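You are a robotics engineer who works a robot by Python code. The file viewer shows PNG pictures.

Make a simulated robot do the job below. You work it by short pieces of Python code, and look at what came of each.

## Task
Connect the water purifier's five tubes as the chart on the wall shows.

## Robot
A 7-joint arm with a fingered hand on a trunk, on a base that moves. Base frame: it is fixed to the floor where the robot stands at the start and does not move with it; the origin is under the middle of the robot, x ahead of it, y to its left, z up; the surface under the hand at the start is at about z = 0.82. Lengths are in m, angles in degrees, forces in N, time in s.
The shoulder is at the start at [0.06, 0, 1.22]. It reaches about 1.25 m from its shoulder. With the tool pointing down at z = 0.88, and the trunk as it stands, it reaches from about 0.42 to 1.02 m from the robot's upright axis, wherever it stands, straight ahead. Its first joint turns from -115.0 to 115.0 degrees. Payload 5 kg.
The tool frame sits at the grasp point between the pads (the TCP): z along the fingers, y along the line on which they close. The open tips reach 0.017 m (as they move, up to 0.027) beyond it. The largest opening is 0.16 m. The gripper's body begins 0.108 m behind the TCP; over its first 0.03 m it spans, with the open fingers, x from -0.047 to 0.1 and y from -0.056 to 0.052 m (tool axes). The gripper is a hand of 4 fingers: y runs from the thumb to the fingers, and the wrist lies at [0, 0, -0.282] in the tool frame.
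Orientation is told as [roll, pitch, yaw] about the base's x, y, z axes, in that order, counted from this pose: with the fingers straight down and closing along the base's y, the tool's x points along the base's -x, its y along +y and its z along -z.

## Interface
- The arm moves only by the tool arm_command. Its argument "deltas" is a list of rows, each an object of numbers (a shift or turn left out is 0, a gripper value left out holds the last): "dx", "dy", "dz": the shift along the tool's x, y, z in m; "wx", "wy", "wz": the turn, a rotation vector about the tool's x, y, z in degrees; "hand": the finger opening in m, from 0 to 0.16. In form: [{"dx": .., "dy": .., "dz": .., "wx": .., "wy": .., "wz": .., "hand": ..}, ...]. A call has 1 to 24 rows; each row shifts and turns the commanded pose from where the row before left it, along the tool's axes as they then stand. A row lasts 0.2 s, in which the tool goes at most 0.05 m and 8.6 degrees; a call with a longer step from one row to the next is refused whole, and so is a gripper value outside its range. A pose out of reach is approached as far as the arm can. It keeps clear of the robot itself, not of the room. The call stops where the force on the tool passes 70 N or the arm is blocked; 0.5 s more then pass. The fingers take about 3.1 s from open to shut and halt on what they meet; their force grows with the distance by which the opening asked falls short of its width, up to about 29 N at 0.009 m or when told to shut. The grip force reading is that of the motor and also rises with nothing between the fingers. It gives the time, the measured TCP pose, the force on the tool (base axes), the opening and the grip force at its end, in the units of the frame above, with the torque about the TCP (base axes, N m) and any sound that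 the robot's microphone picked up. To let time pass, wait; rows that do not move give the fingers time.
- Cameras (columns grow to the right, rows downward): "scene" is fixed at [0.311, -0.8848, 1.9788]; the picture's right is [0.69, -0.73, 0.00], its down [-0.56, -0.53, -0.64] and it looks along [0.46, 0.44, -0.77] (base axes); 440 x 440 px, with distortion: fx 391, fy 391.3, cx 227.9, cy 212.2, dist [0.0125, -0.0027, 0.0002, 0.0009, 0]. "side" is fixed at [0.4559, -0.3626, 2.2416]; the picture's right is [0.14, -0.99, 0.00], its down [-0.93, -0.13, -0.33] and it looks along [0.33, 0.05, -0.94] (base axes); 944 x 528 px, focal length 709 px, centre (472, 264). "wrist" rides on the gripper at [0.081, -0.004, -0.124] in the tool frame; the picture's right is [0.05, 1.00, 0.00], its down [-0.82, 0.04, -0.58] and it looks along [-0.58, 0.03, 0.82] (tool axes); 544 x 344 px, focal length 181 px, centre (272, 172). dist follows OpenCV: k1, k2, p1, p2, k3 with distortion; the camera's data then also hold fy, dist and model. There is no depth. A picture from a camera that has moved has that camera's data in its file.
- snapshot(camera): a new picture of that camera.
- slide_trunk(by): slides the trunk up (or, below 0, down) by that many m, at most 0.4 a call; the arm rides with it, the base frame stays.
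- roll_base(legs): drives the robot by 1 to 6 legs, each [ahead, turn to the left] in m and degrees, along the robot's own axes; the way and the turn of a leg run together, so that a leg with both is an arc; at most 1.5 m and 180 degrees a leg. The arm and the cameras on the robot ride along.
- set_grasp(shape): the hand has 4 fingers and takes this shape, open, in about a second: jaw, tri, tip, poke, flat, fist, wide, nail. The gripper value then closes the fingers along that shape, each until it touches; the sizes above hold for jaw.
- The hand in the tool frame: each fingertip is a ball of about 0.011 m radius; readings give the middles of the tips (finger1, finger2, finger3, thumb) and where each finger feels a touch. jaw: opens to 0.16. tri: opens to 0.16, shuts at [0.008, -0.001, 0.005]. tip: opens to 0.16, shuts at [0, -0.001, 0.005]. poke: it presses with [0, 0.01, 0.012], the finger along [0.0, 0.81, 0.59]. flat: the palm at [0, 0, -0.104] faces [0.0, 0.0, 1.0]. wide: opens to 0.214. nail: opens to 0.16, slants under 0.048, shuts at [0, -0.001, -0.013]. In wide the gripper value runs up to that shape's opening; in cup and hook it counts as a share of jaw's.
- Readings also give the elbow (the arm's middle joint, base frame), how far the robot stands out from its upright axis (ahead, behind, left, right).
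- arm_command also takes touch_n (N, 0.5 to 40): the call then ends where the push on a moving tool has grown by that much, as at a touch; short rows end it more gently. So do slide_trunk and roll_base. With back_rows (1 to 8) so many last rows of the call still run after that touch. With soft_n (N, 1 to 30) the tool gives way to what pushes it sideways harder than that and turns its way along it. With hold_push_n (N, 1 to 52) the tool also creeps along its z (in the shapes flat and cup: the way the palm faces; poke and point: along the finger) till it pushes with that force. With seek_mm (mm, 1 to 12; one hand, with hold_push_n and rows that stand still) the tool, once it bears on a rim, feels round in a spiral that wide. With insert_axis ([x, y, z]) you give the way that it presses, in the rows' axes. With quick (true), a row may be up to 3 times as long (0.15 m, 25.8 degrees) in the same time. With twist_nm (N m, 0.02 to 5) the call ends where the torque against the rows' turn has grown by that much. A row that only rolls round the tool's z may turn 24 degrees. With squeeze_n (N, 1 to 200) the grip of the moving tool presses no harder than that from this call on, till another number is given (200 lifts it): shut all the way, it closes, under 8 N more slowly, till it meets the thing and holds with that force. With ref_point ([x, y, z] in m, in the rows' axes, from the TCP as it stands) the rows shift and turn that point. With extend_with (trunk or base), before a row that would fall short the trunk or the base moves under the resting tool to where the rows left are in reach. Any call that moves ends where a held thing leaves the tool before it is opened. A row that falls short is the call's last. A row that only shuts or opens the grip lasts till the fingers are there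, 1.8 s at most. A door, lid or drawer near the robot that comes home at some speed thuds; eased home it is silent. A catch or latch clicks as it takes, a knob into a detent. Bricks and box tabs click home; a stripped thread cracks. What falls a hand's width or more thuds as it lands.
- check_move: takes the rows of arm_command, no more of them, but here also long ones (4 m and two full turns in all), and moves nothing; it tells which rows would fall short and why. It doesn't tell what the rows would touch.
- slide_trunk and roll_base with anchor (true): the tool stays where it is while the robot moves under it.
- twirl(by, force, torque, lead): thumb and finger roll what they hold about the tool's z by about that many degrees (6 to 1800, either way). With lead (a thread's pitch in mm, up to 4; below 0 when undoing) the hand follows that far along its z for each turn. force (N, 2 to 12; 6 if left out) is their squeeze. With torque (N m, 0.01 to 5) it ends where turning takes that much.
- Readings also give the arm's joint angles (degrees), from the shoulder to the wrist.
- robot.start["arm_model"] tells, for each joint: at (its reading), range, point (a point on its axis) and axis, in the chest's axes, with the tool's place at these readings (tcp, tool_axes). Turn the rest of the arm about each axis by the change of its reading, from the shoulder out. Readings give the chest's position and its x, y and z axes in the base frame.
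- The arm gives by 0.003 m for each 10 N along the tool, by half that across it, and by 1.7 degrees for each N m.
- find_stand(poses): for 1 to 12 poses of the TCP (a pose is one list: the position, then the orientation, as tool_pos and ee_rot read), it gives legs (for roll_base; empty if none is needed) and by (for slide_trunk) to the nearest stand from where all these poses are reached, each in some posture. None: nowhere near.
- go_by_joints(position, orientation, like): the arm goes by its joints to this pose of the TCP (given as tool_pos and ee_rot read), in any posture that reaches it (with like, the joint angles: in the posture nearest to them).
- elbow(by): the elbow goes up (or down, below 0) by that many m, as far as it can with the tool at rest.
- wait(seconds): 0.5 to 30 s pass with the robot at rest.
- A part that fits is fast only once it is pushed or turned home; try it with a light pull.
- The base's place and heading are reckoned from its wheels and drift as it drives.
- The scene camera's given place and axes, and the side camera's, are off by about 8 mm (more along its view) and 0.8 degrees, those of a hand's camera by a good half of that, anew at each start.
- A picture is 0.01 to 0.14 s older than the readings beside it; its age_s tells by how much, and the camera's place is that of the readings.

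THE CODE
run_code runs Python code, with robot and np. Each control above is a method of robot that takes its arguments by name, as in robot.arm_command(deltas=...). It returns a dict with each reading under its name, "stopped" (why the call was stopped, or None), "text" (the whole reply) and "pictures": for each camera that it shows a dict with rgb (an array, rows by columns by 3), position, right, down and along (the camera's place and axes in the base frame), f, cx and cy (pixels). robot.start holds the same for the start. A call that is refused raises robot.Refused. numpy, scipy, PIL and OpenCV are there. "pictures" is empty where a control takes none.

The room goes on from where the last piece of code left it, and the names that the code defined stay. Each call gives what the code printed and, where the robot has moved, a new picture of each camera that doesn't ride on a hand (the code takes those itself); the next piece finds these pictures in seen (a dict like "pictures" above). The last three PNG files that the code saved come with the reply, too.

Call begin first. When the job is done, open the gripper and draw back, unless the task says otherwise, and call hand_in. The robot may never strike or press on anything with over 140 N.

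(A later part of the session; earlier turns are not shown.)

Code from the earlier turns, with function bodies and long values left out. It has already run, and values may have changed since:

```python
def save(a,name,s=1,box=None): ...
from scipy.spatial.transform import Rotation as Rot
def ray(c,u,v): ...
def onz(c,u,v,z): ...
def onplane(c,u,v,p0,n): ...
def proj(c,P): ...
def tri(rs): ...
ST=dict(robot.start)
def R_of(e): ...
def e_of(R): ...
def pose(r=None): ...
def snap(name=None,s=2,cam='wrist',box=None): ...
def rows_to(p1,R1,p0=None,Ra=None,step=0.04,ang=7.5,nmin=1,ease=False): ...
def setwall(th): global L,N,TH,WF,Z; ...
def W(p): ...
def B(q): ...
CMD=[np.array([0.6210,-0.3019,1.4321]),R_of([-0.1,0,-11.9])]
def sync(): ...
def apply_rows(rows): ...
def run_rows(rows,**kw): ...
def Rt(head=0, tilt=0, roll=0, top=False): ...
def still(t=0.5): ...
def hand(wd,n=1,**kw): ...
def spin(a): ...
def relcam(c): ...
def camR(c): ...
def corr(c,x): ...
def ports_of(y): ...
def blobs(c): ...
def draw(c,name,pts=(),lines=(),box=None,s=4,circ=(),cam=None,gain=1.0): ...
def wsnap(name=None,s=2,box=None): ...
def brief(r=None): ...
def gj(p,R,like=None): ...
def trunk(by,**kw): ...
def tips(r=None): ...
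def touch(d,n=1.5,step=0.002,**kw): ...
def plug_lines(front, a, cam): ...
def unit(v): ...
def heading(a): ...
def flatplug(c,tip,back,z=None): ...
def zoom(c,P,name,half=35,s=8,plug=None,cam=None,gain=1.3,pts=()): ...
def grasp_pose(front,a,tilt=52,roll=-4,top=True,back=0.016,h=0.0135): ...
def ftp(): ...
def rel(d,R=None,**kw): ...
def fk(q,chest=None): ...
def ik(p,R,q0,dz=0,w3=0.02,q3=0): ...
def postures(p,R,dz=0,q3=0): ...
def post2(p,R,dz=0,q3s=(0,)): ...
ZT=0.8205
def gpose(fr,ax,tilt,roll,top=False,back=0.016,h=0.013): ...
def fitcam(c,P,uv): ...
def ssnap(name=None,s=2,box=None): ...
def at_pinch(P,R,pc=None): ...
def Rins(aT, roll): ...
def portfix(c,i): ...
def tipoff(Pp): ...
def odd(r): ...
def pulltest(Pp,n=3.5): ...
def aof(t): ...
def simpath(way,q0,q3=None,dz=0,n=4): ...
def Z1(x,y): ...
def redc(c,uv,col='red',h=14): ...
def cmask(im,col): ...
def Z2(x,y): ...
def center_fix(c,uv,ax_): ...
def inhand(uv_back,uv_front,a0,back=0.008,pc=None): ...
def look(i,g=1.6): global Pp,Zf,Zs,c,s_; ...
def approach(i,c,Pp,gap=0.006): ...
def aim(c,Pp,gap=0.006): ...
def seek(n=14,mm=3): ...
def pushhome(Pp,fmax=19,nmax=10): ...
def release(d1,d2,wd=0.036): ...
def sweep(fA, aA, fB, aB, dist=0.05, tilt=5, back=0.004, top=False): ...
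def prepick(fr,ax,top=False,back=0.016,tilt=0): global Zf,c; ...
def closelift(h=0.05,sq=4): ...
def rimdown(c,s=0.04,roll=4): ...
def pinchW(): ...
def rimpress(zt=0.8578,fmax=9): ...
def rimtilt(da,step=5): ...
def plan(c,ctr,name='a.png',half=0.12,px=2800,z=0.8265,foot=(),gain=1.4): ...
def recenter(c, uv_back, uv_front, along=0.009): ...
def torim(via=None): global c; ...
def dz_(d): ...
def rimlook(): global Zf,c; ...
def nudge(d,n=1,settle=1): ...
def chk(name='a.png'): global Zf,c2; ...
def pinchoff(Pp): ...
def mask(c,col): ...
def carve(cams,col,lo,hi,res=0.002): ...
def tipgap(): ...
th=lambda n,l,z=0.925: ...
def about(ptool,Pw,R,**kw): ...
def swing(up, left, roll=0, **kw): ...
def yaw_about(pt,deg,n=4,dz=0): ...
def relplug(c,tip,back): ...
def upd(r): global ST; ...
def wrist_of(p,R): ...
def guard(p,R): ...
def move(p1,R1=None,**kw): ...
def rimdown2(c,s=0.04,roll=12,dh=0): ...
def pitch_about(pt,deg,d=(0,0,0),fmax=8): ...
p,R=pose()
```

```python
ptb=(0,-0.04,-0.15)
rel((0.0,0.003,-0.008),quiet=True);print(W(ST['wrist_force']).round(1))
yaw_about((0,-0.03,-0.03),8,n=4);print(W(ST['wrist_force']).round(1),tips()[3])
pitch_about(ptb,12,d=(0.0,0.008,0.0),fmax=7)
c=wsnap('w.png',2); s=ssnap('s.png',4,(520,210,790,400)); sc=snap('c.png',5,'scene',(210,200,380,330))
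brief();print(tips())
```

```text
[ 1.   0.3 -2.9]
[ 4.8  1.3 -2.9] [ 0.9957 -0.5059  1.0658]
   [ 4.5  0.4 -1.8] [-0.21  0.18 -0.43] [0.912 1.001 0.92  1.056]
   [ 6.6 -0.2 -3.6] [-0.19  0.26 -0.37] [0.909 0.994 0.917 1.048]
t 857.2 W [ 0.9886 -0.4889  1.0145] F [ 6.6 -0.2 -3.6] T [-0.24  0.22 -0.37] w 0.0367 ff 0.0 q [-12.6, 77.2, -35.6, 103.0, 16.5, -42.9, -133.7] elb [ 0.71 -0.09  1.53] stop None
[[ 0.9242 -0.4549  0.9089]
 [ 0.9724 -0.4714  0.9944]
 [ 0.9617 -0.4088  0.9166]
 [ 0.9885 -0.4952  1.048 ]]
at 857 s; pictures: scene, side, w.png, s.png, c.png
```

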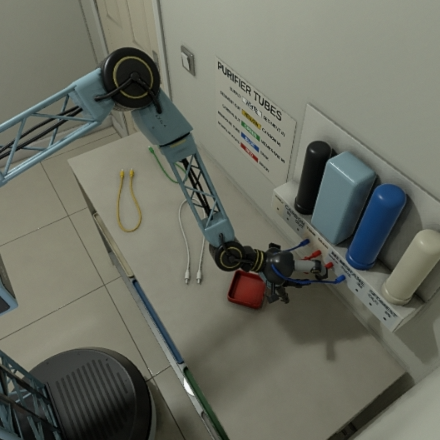

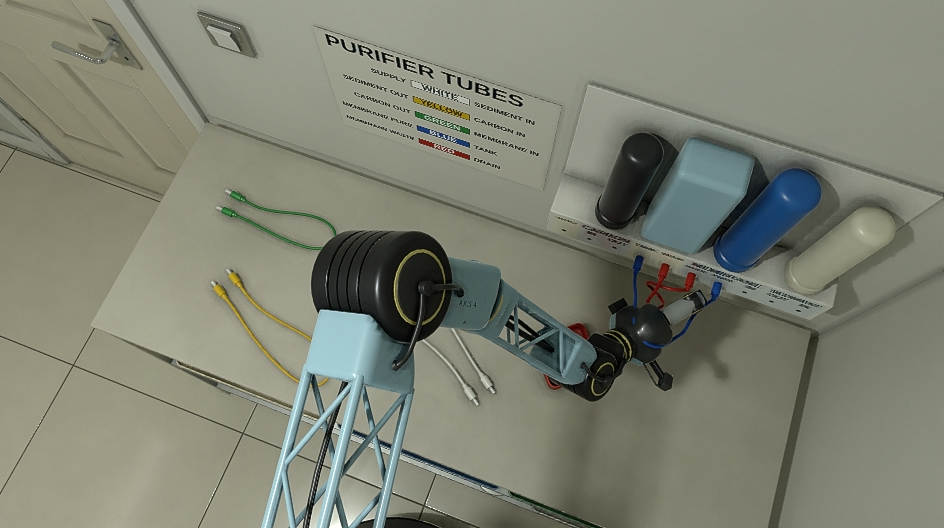

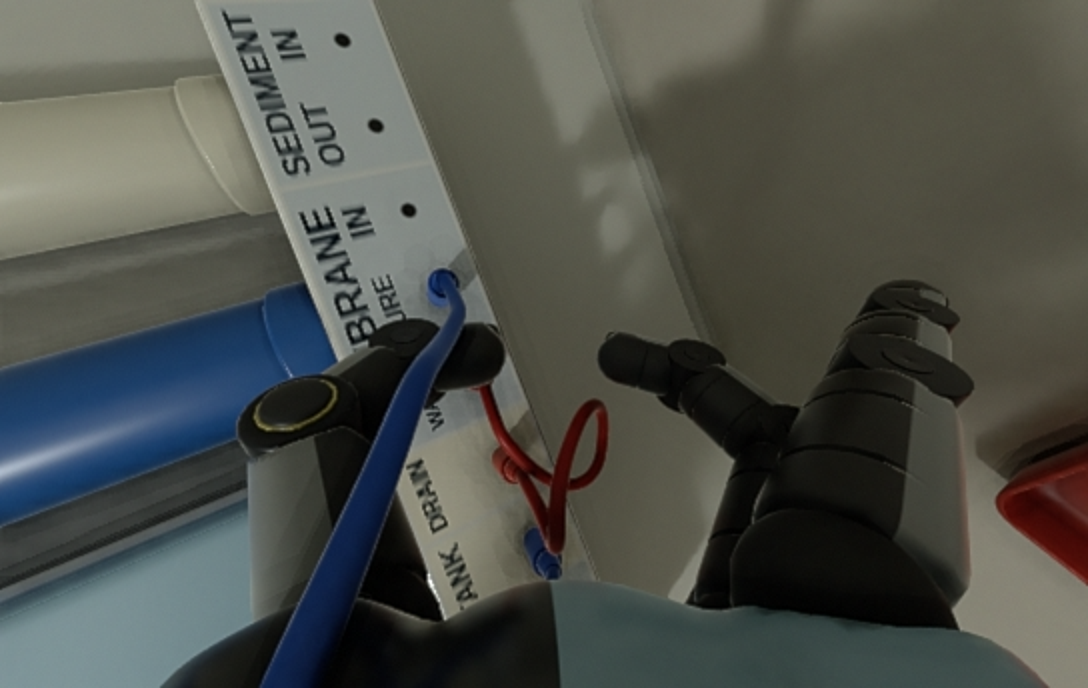

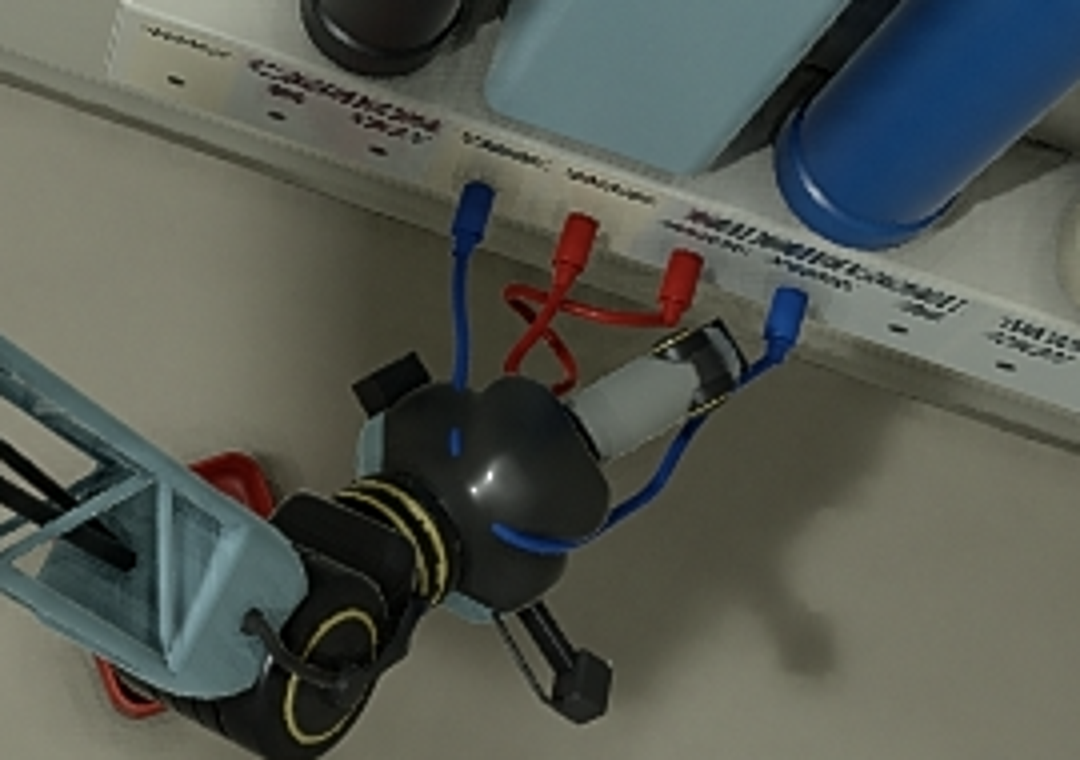

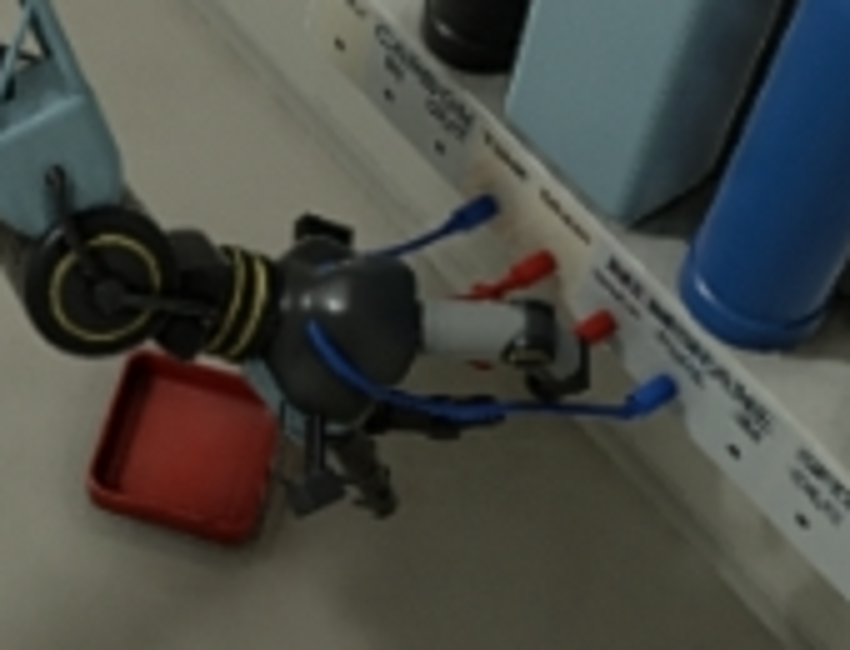

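```python
def pitch_follow(pt,deg,fmax=9,st=4):
    n=int(np.ceil(abs(deg)/st))
    for k in range(n):
        F=W(ST['wrist_force']);Fn=np.linalg.norm(F)
        d=unit(F)*np.clip((Fn-1.5)*0.0016,0,0.008)
        P=CMD[0]+CMD[1]@np.array(pt);ax_=unit(np.cross(CMD[1][:,2],-Z))
        Rn=Rot.from_rotvec(ax_*np.radians(deg/n)).as_matrix()@CMD[1]
        move(P+B(d)-Rn@np.array(pt),Rn,quiet=True,settle=1,nmin=2)
        F=W(ST['wrist_force']);print('  ',F.round(1),'thumb',tips()[3].round(3),'low',tips()[:,2].min().round(3),ST['joint angles'][4:])
        if np.linalg.norm(F)>fmax or ST['stopped']: break
pitch_follow(ptb,24)
c=wsnap('w.png',2); s=ssnap('s.png',4,(520,210,790,400)); sc=snap('c.png',5,'scene',(210,200,380,330))
brief();print(tips())
```

```text
[ 0.6 -0.1 -0.2] thumb [ 0.99  -0.494  1.035] low 0.902 [12.3, -39.7, -132.6]
   [ 0.3 -0.5 -0.4] thumb [ 0.984 -0.49   1.028] low 0.901 [8.6, -36.2, -131.9]
   [ 1.1  0.5 -1.2] thumb [ 0.98  -0.485  1.021] low 0.901 [4.8, -32.5, -131.3]
   [ 1.9 -0.4 -0.9] thumb [ 0.974 -0.482  1.015] low 0.903 [0.8, -28.7, -130.5]
   [ 0.7 -0.2 -1. ] thumb [ 0.969 -0.477  1.007] low 0.903 [-3.4, -25.1, -130.0]
   [ 0.5  0.1 -0.6] thumb [ 0.961 -0.474  1.002] low 0.906 [-6.7, -20.9, -129.5]
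t 862.7 W [ 0.9499 -0.4598  0.9726] F [ 0.5  0.1 -0.6] T [ 0.02  0.11 -0.04] w 0.0367 ff 0.0 q [-2.2, 67.6, -24.7, 102.1, -6.7, -20.9, -129.5] elb [ 0.7  -0.17  1.61] stop None
[[ 0.8554 -0.4045  0.9056]
 [ 0.9287 -0.4387  0.9638]
 [ 0.8951 -0.36    0.9111]
 [ 0.9607 -0.4738  1.0017]]
at 863 s; pictures: scene, side, w.png, s.png, c.png
```

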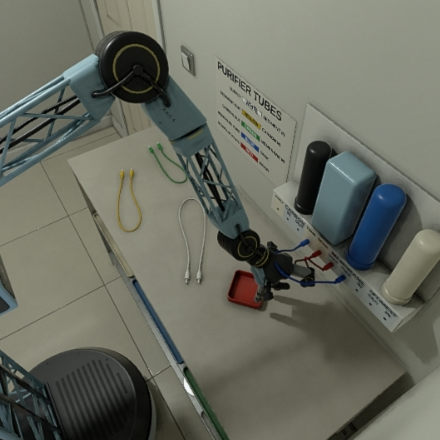

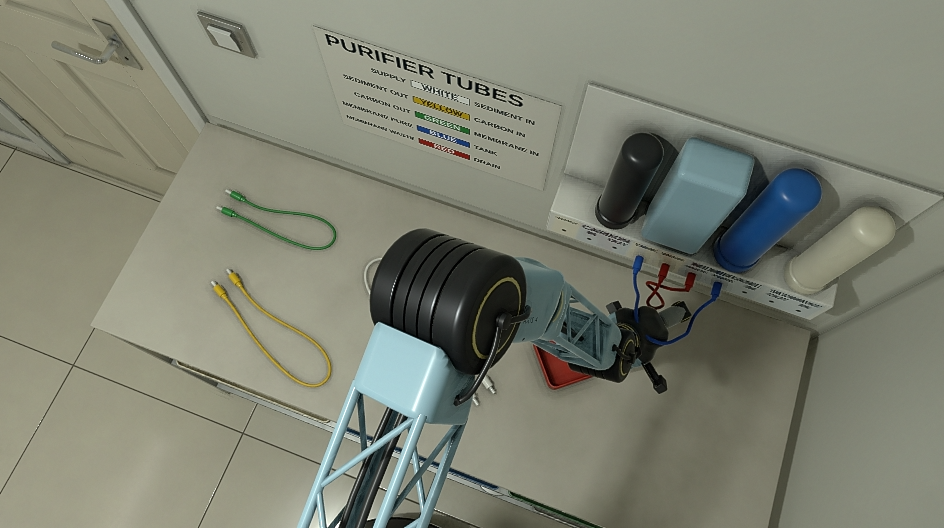

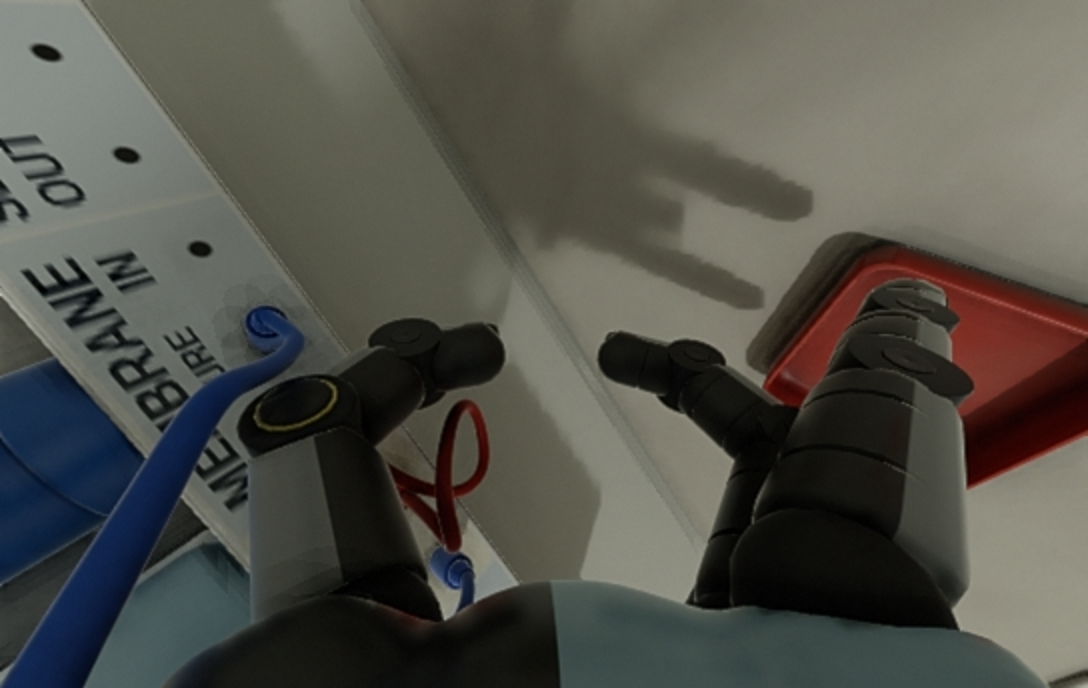

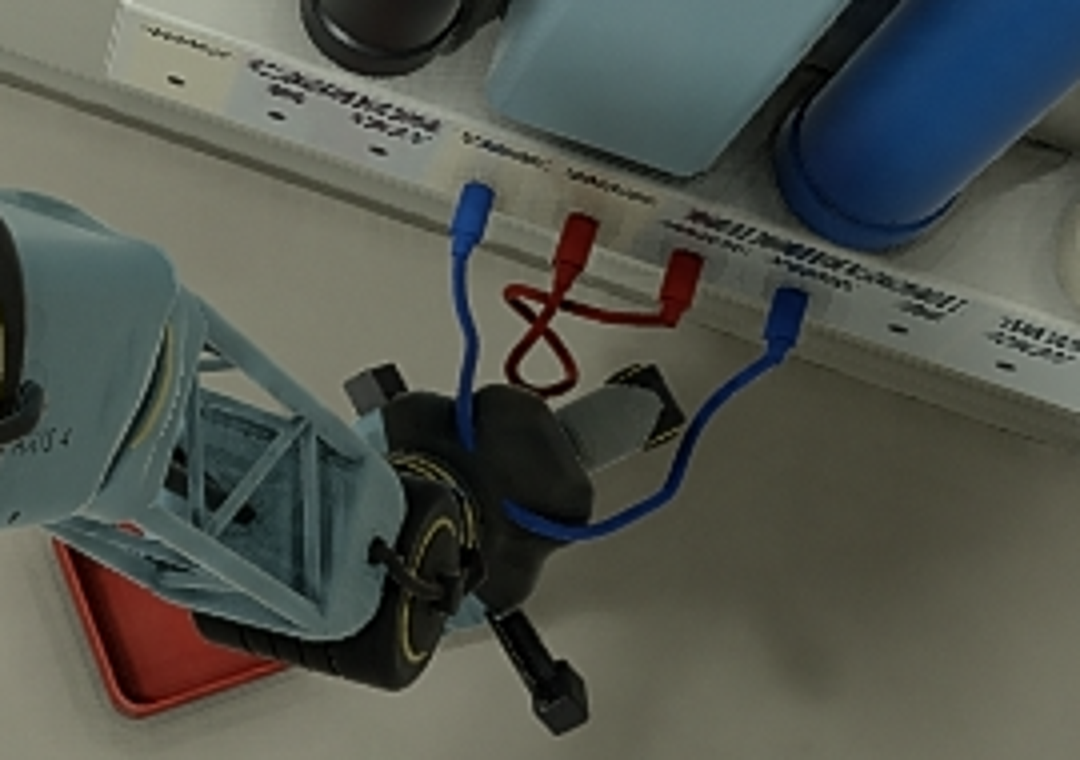

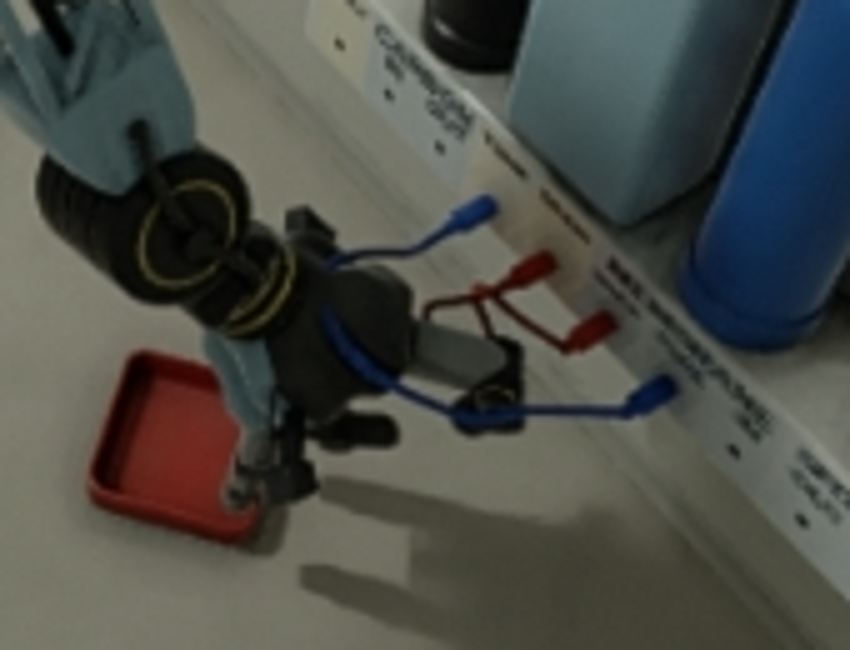

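```python
pitch_follow(ptb,12)
print(W(CMD[1][:,1]).round(2))
r=touch(B((-0.06,0.03,-0.03)),4,step=0.004);brief()
c=wsnap('w.png',2); s=ssnap('s.png',4,(520,210,790,400)); sc=snap('c.png',5,'scene',(210,200,380,330))
print(tips())
```

```text
[ 0.9 -0.4 -0.7] thumb [ 0.955 -0.468  0.996] low 0.91 [-10.5, -16.3, -129.0]
   [ 1.4 -0.  -0.4] thumb [ 0.948 -0.464  0.992] low 0.915 [-13.7, -11.9, -128.9]
   [ 1.5  0.6 -2. ] thumb [ 0.941 -0.46   0.988] low 0.921 [-17.0, -7.2, -129.3]
[-0.63  0.64 -0.44]
t 867.5 W [ 0.9129 -0.4339  0.9556] F [ 5.   0.3 -2.2] T [-0.02  0.52 -0.06] w 0.0367 ff 0.0 q [6.3, 63.5, -14.3, 101.8, -16.8, -7.5, -128.6] elb [ 0.68 -0.23  1.63] stop stopped in row 6: the force on the tool changed by as much as was asked; the commanded pose now lies on the row's line, as far along as the tool got
[[ 0.8082 -0.3717  0.9155]
 [ 0.8907 -0.4121  0.9537]
 [ 0.8488 -0.3278  0.9188]
 [ 0.929  -0.4514  0.9801]]
at 867 s; pictures: scene, side, w.png, s.png, c.png
```

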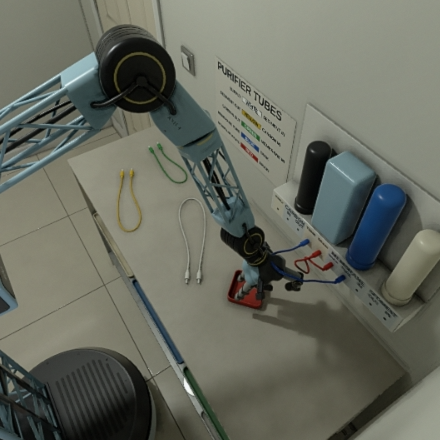

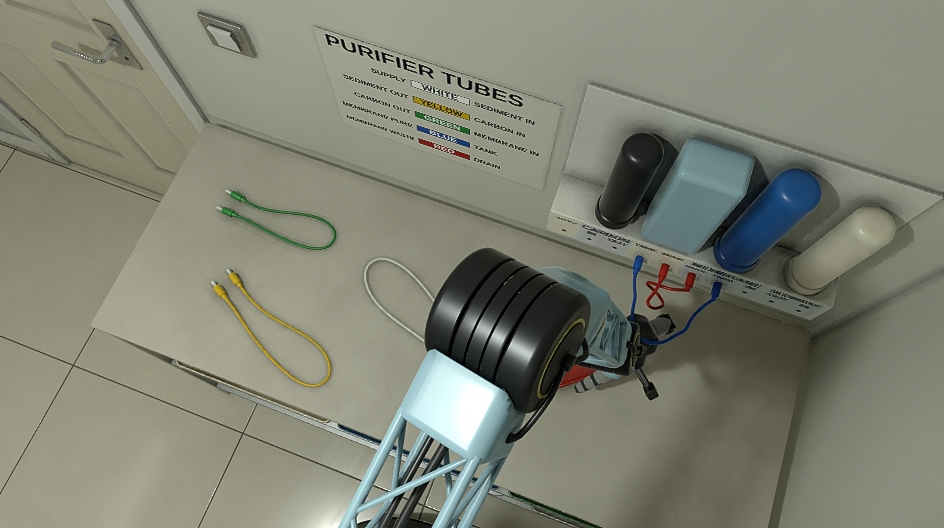

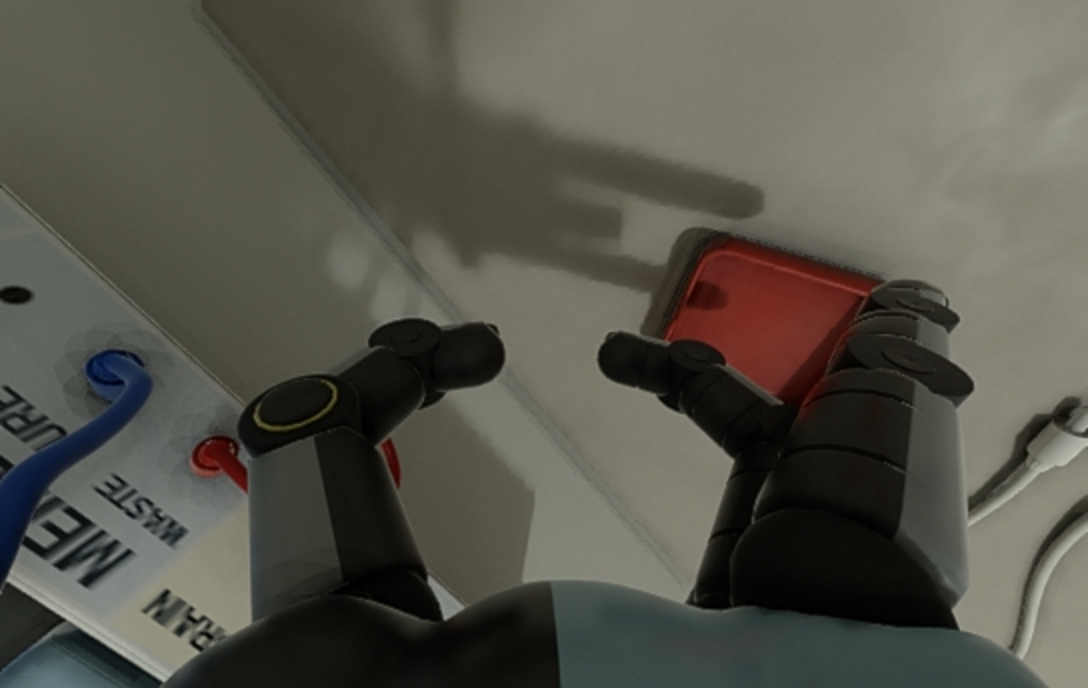

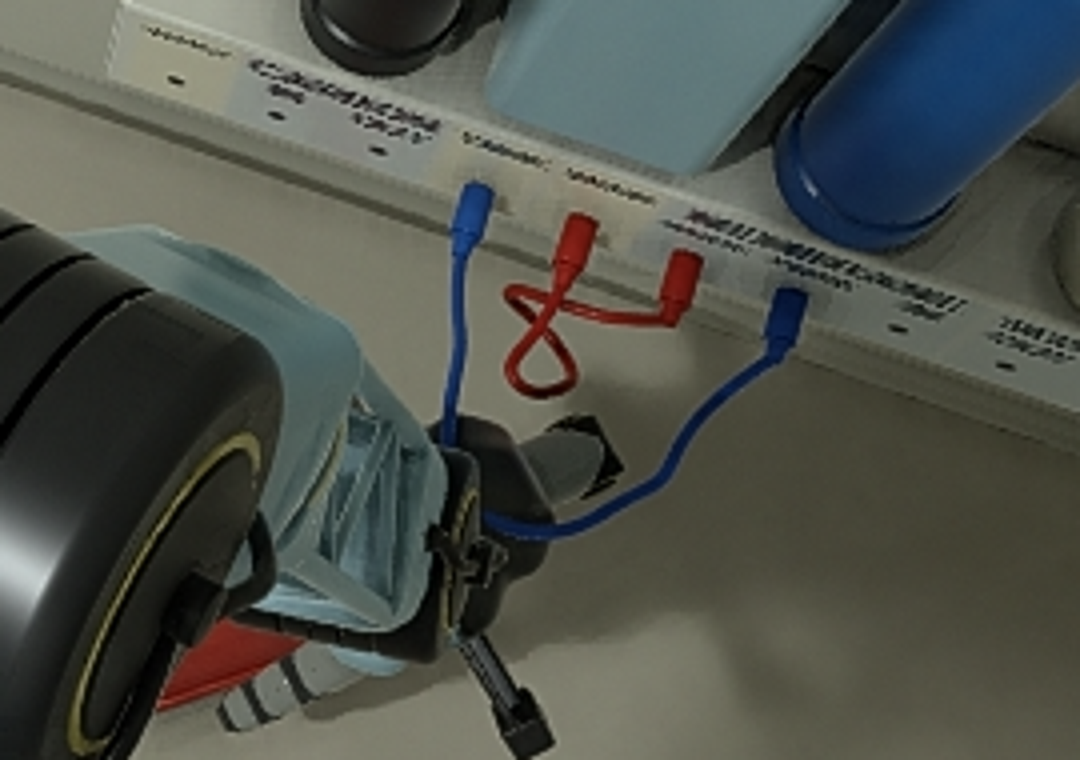

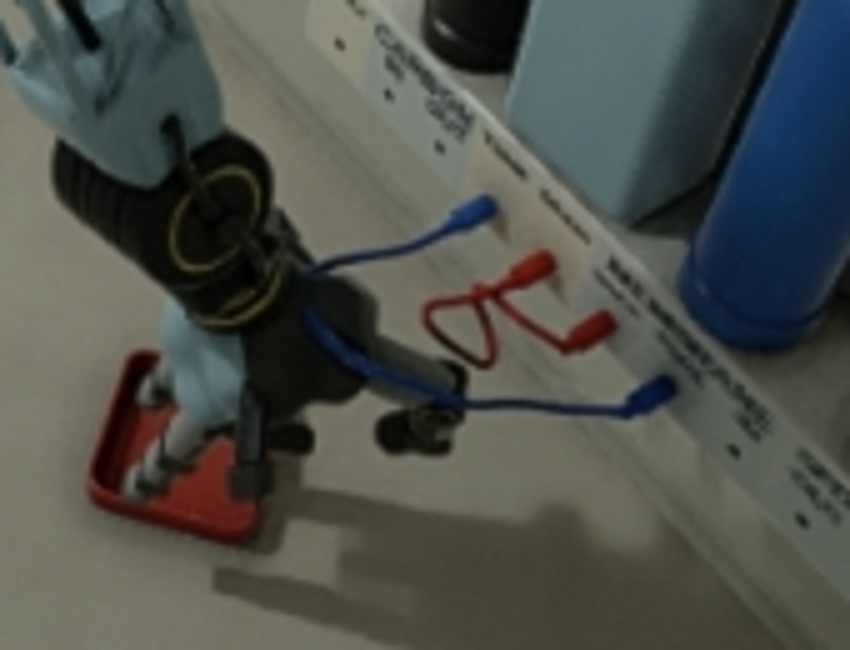

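```python
def rot_follow(pt,axis,deg,fmax=9,st=4,d0=(0,0,0),zmin=0.872):
    n=int(np.ceil(abs(deg)/st))
    for k in range(n):
        F=W(ST['wrist_force']);Fn=np.linalg.norm(F)
        d=unit(F)*np.clip((Fn-1.5)*0.0016,0,0.008)+np.array(d0)/n
        if tips()[:,2].min()<zmin: d[2]=max(d[2],0.002)
        P=CMD[0]+CMD[1]@np.array(pt)
        Rn=Rot.from_rotvec(unit(axis)*np.radians(deg/n)).as_matrix()@CMD[1]
        move(P+B(d)-Rn@np.array(pt),Rn,quiet=True,settle=1,nmin=2)
        F=W(ST['wrist_force']);print('  ',F.round(1),'thumb',tips()[3].round(3),'low',tips()[:,2].min().round(3),ST['joint angles'][4:])
        if np.linalg.norm(F)>fmax or ST['stopped']: break
rel((0.012,0,-0.003),quiet=True);print(W(ST['wrist_force']).round(1))
axp=unit(np.cross(CMD[1][:,2],-Z))
rot_follow(ptb,axp,32,d0=(0,0,-0.025))
c=wsnap('w.png',2); s=ssnap('s.png',4,(520,210,790,400)); sc=snap('c.png',5,'scene',(210,200,380,330))
brief();print(tips());p,R=pose();print('axes',W(R[:,0]).round(2),W(R[:,1]).round(2),W(R[:,2]).round(2),'neck',W(p-R[:,2]*0.17),'wrist',wrist_of(p,R))
```

```text
[-0.5 -1.1  0.1]
   [ 0.2 -0.5 -1.3] thumb [ 0.93  -0.446  0.972] low 0.915 [-18.9, -3.6, -128.7]
   [0.7 0.6 0.4] thumb [ 0.924 -0.441  0.966] low 0.919 [-21.0, 1.0, -130.0]
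   [ 0.   0.3 -0.3] thumb [ 0.917 -0.436  0.96 ] low 0.924 [-22.0, 6.2, -131.2]
   [0.5 0.7 0. ] thumb [ 0.909 -0.43   0.957] low 0.932 [-22.4, 11.3, -133.1]
   [-0.1 -0.3 -0.5] thumb [ 0.902 -0.423  0.953] low 0.939 [-22.3, 16.4, -135.0]
   [-0.5  0.4 -0.1] thumb [ 0.895 -0.417  0.95 ] low 0.946 [-21.8, 21.4, -136.9]
   [ 0.2 -0.3 -0.7] thumb [ 0.886 -0.411  0.947] low 0.947 [-20.9, 26.2, -139.0]
   [0.2 0.1 1. ] thumb [ 0.88  -0.408  0.947] low 0.947 [-20.0, 31.3, -140.6]
t 875.8 W [ 0.8565 -0.385   0.9382] F [0.2 0.1 1. ] T [ 0.02  0.01 -0.04] w 0.0367 ff 0.1 q [29.0, 66.1, 13.4, 90.7, -20.0, 31.3, -140.6] elb [ 0.64 -0.39  1.61] stop None
[[ 0.7488 -0.3211  0.9656]
 [ 0.8369 -0.3654  0.9524]
 [ 0.79   -0.2776  0.9659]
 [ 0.8799 -0.408   0.9473]]
axes [-0.7  -0.71  0.  ] [-0.71  0.7   0.11] [-0.08  0.07 -0.99] neck [ 0.8698 -0.3972  1.1072] wrist [ 0.8786 -0.4053  1.2186]
at 876 s; pictures: scene, side, w.png, s.png, c.png
```

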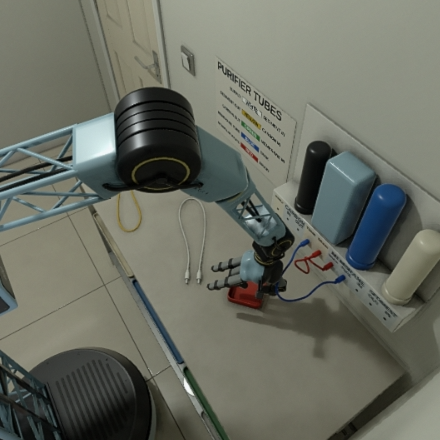

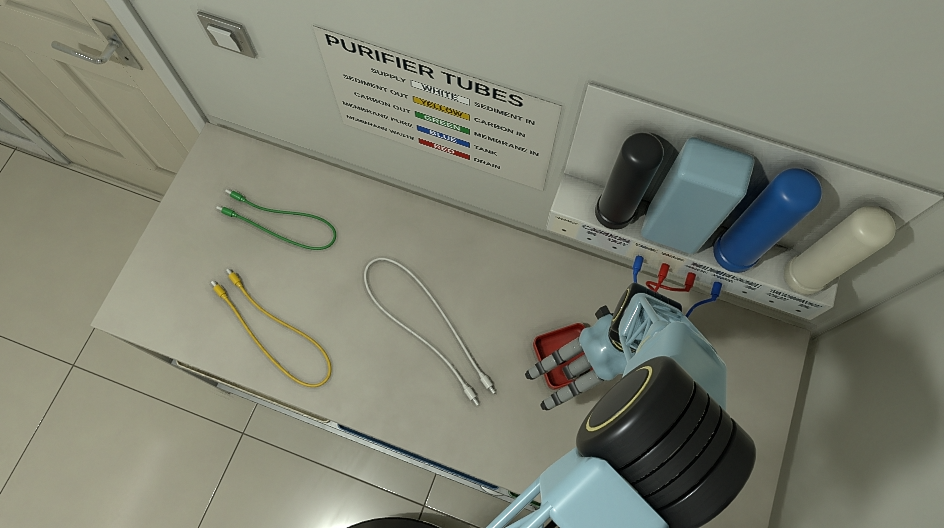

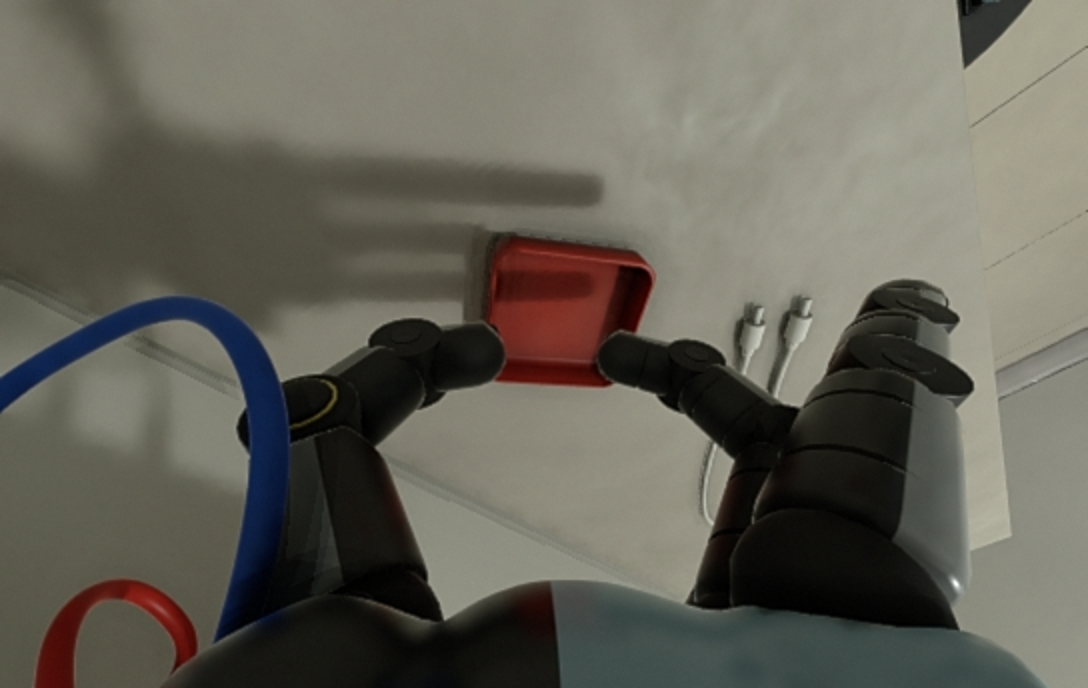

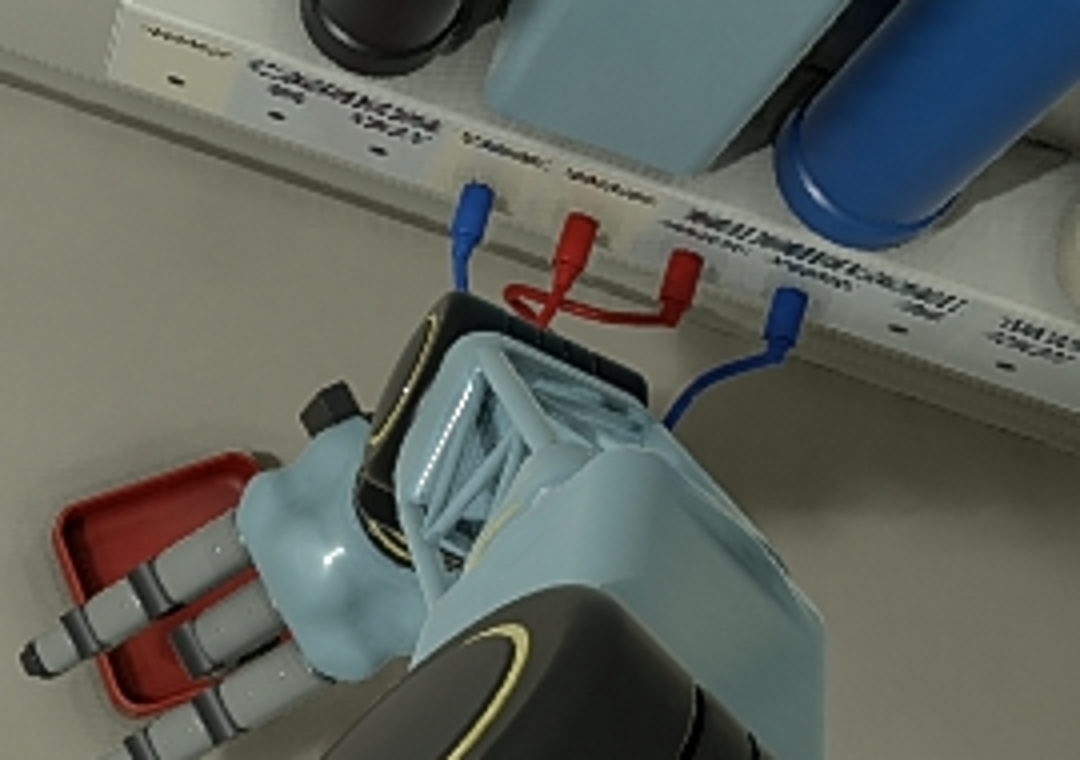

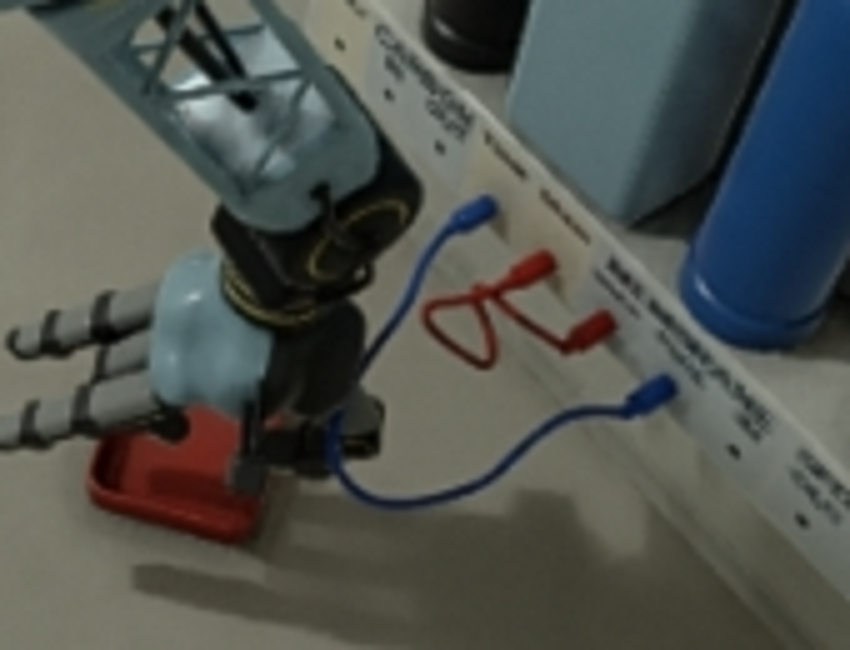

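```python
r=touch(B((-0.08,0.06,0.0)),3.5,step=0.006);brief()
if not r['stopped']:
    R=Rt(45,0);move(B((0.74,-0.20,1.02)),R,quiet=True);brief()
c=wsnap('w.png',2); s=ssnap('s.png',4,(520,210,790,400)); sc=snap('c.png',5,'scene',(210,200,380,330))
```

```text
t 880.3 W [ 0.7751 -0.3232  0.9353] F [ 0.3 -0.8 -0.8] T [0.03 0.01 0.03] w 0.0367 ff 0.1 q [25.4, 61.6, 10.8, 105.9, -21.4, 19.9, -134.7] elb [ 0.64 -0.36  1.65] stop None
t 881.7 W [ 0.7377 -0.199   1.0168] F [-0.   0.5  0.2] T [ 0.02 -0.02  0.  ] w 0.0367 ff 0.1 q [6.1, 47.4, 3.6, 123.4, -19.0, 8.2, -120.3] elb [ 0.61 -0.21  1.75] stop None
at 882 s; pictures: scene, side, w.png, s.png, c.png
```

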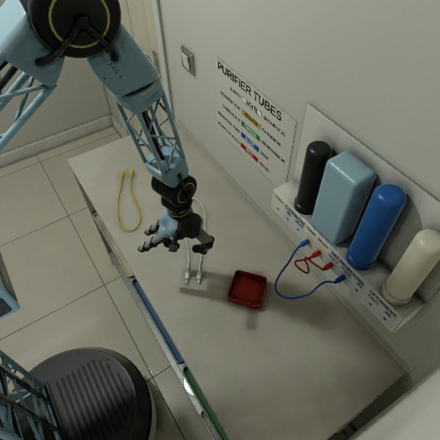

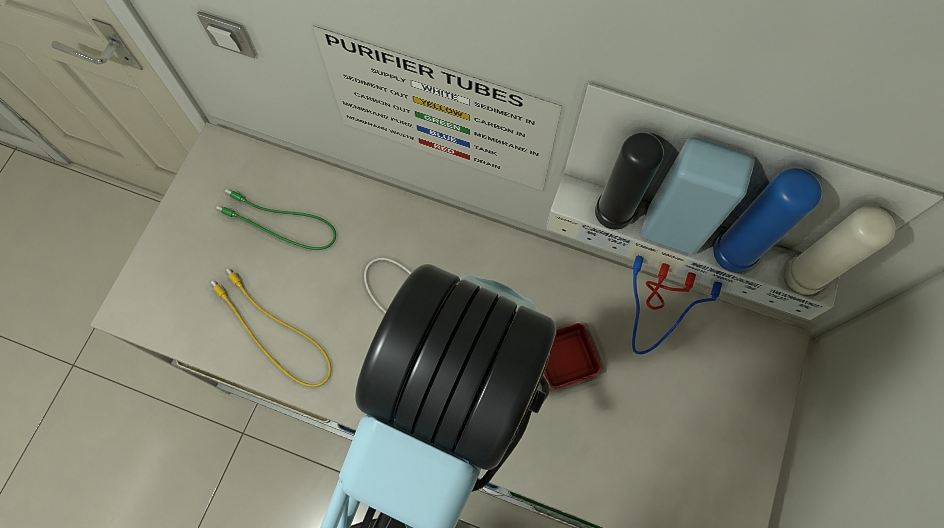

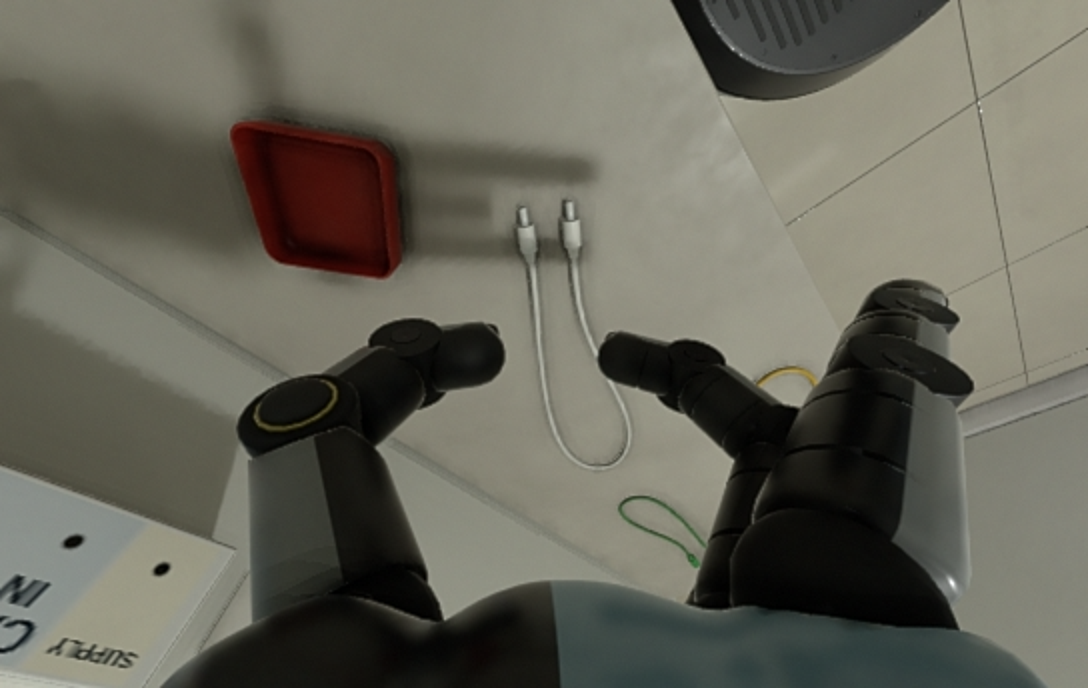

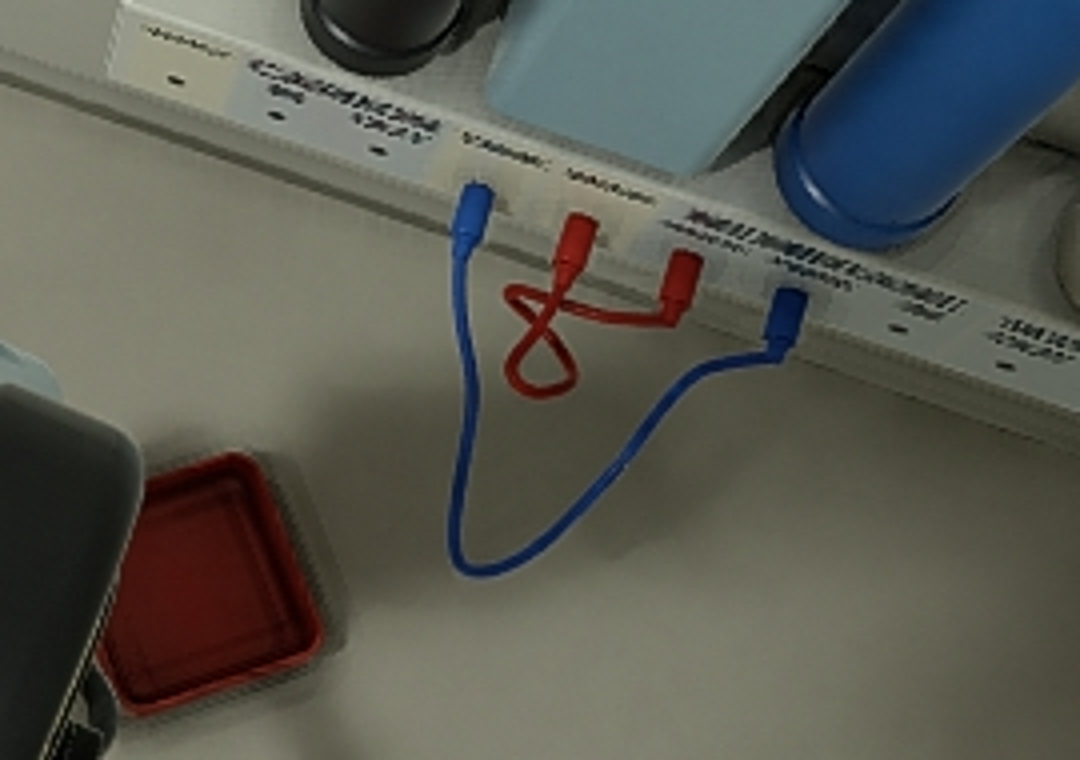

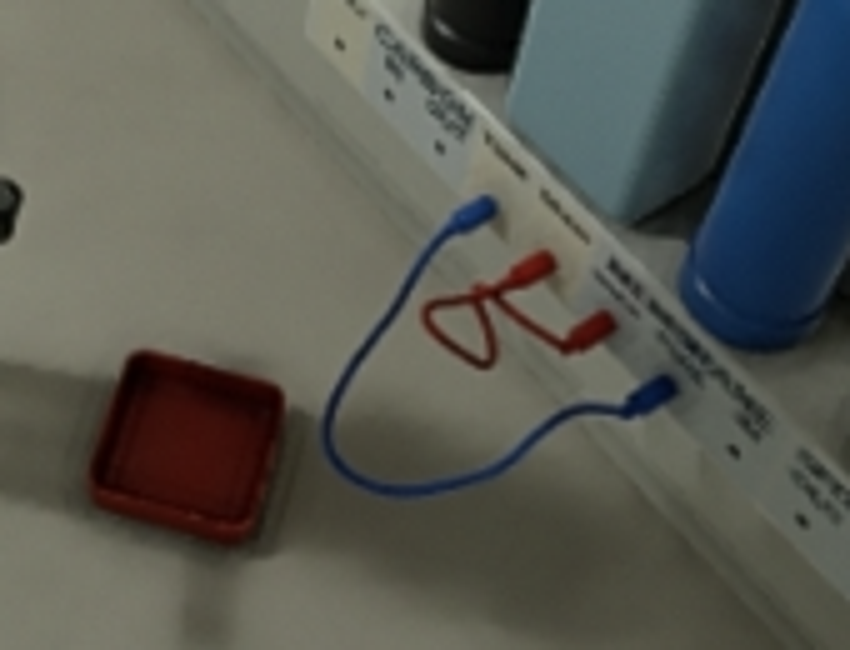

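```python
s=ssnap()
f=plan(s,(0.86,0.22),'a.png',half=0.33,px=1500,gain=1.3)
m=mask(s,'green');ys,xs=np.nonzero(m[150:280,200:350]);Pg=np.array([W(onz(s,x+200.5,y+150.5,ZT+0.004)) for x,y in zip(xs,ys)]);print(Pg.min(0),Pg.max(0))
print(ST['trunk travel left (down, up)'],ST['chest position'])
```

```text
[0.9017 0.2129 0.8245] [0.9779 0.4729 0.8245]
[-0.795, 0.195] [0.1196, -0.1988, 1.4404]
at 882 s; pictures: a.png
```

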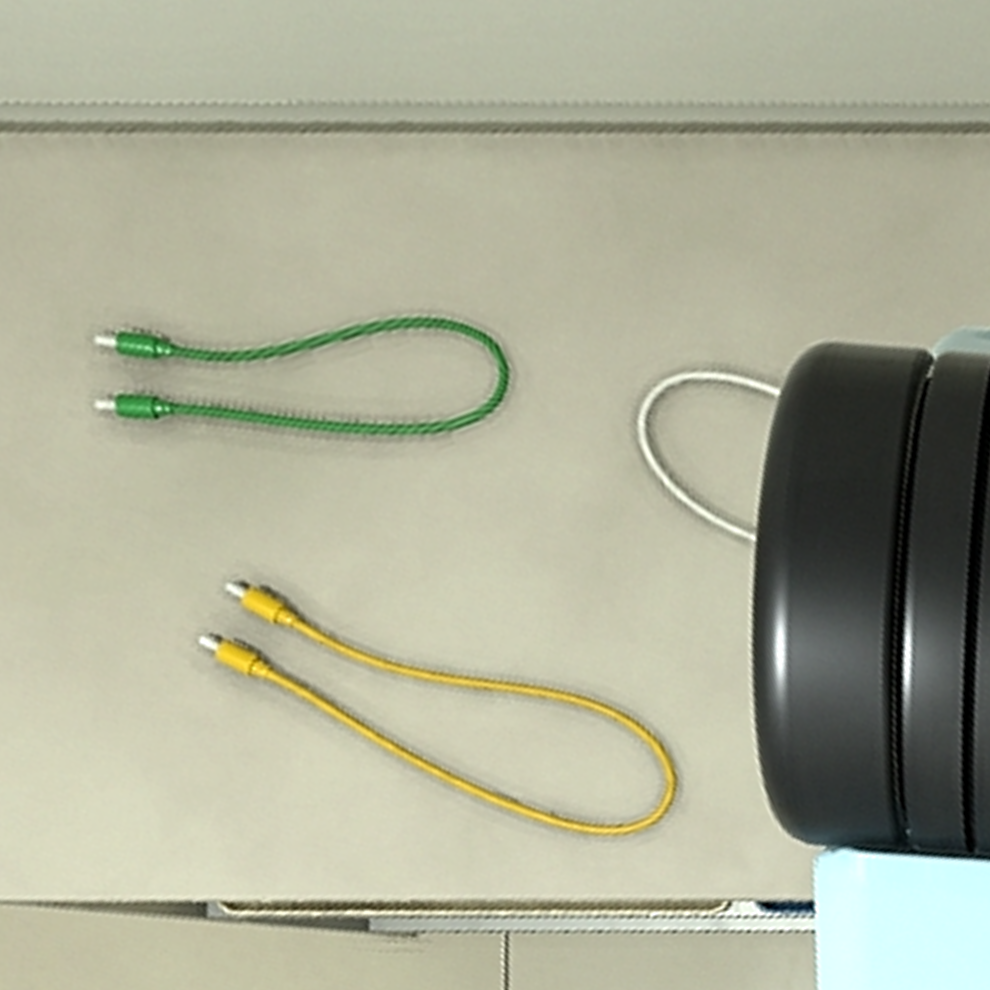

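```python
R=Rt(0,0,0)
hand(0.02,0)
move(at_pinch(B((0.905,0.122,ZT+0.06)),R),R,settle=2)
c=wsnap('w.png');f=plan(c,(0.905,0.16),'a.png',half=0.13,px=3000,z=ZT+0.003)
print(tips())
```

```text
t 886.1 W [0.9034 0.1246 0.8659] F [ 0.1  0.2 -0.7] T [-0.   -0.03  0.01] w 0.019 ff 0.2 q [-27.0, 73.7, -5.2, 79.2, 10.2, 26.4, -73.9] elb [0.66 0.05 1.54] stop None
   err [-0.0016  0.0004 -0.0016] 1.24
[[0.8722 0.2474 0.8775]
 [0.9033 0.1451 0.8776]
 [0.933  0.2498 0.8813]
 [0.903  0.1027 0.8805]]
at 886 s; pictures: scene, side, w.png, a.png
```

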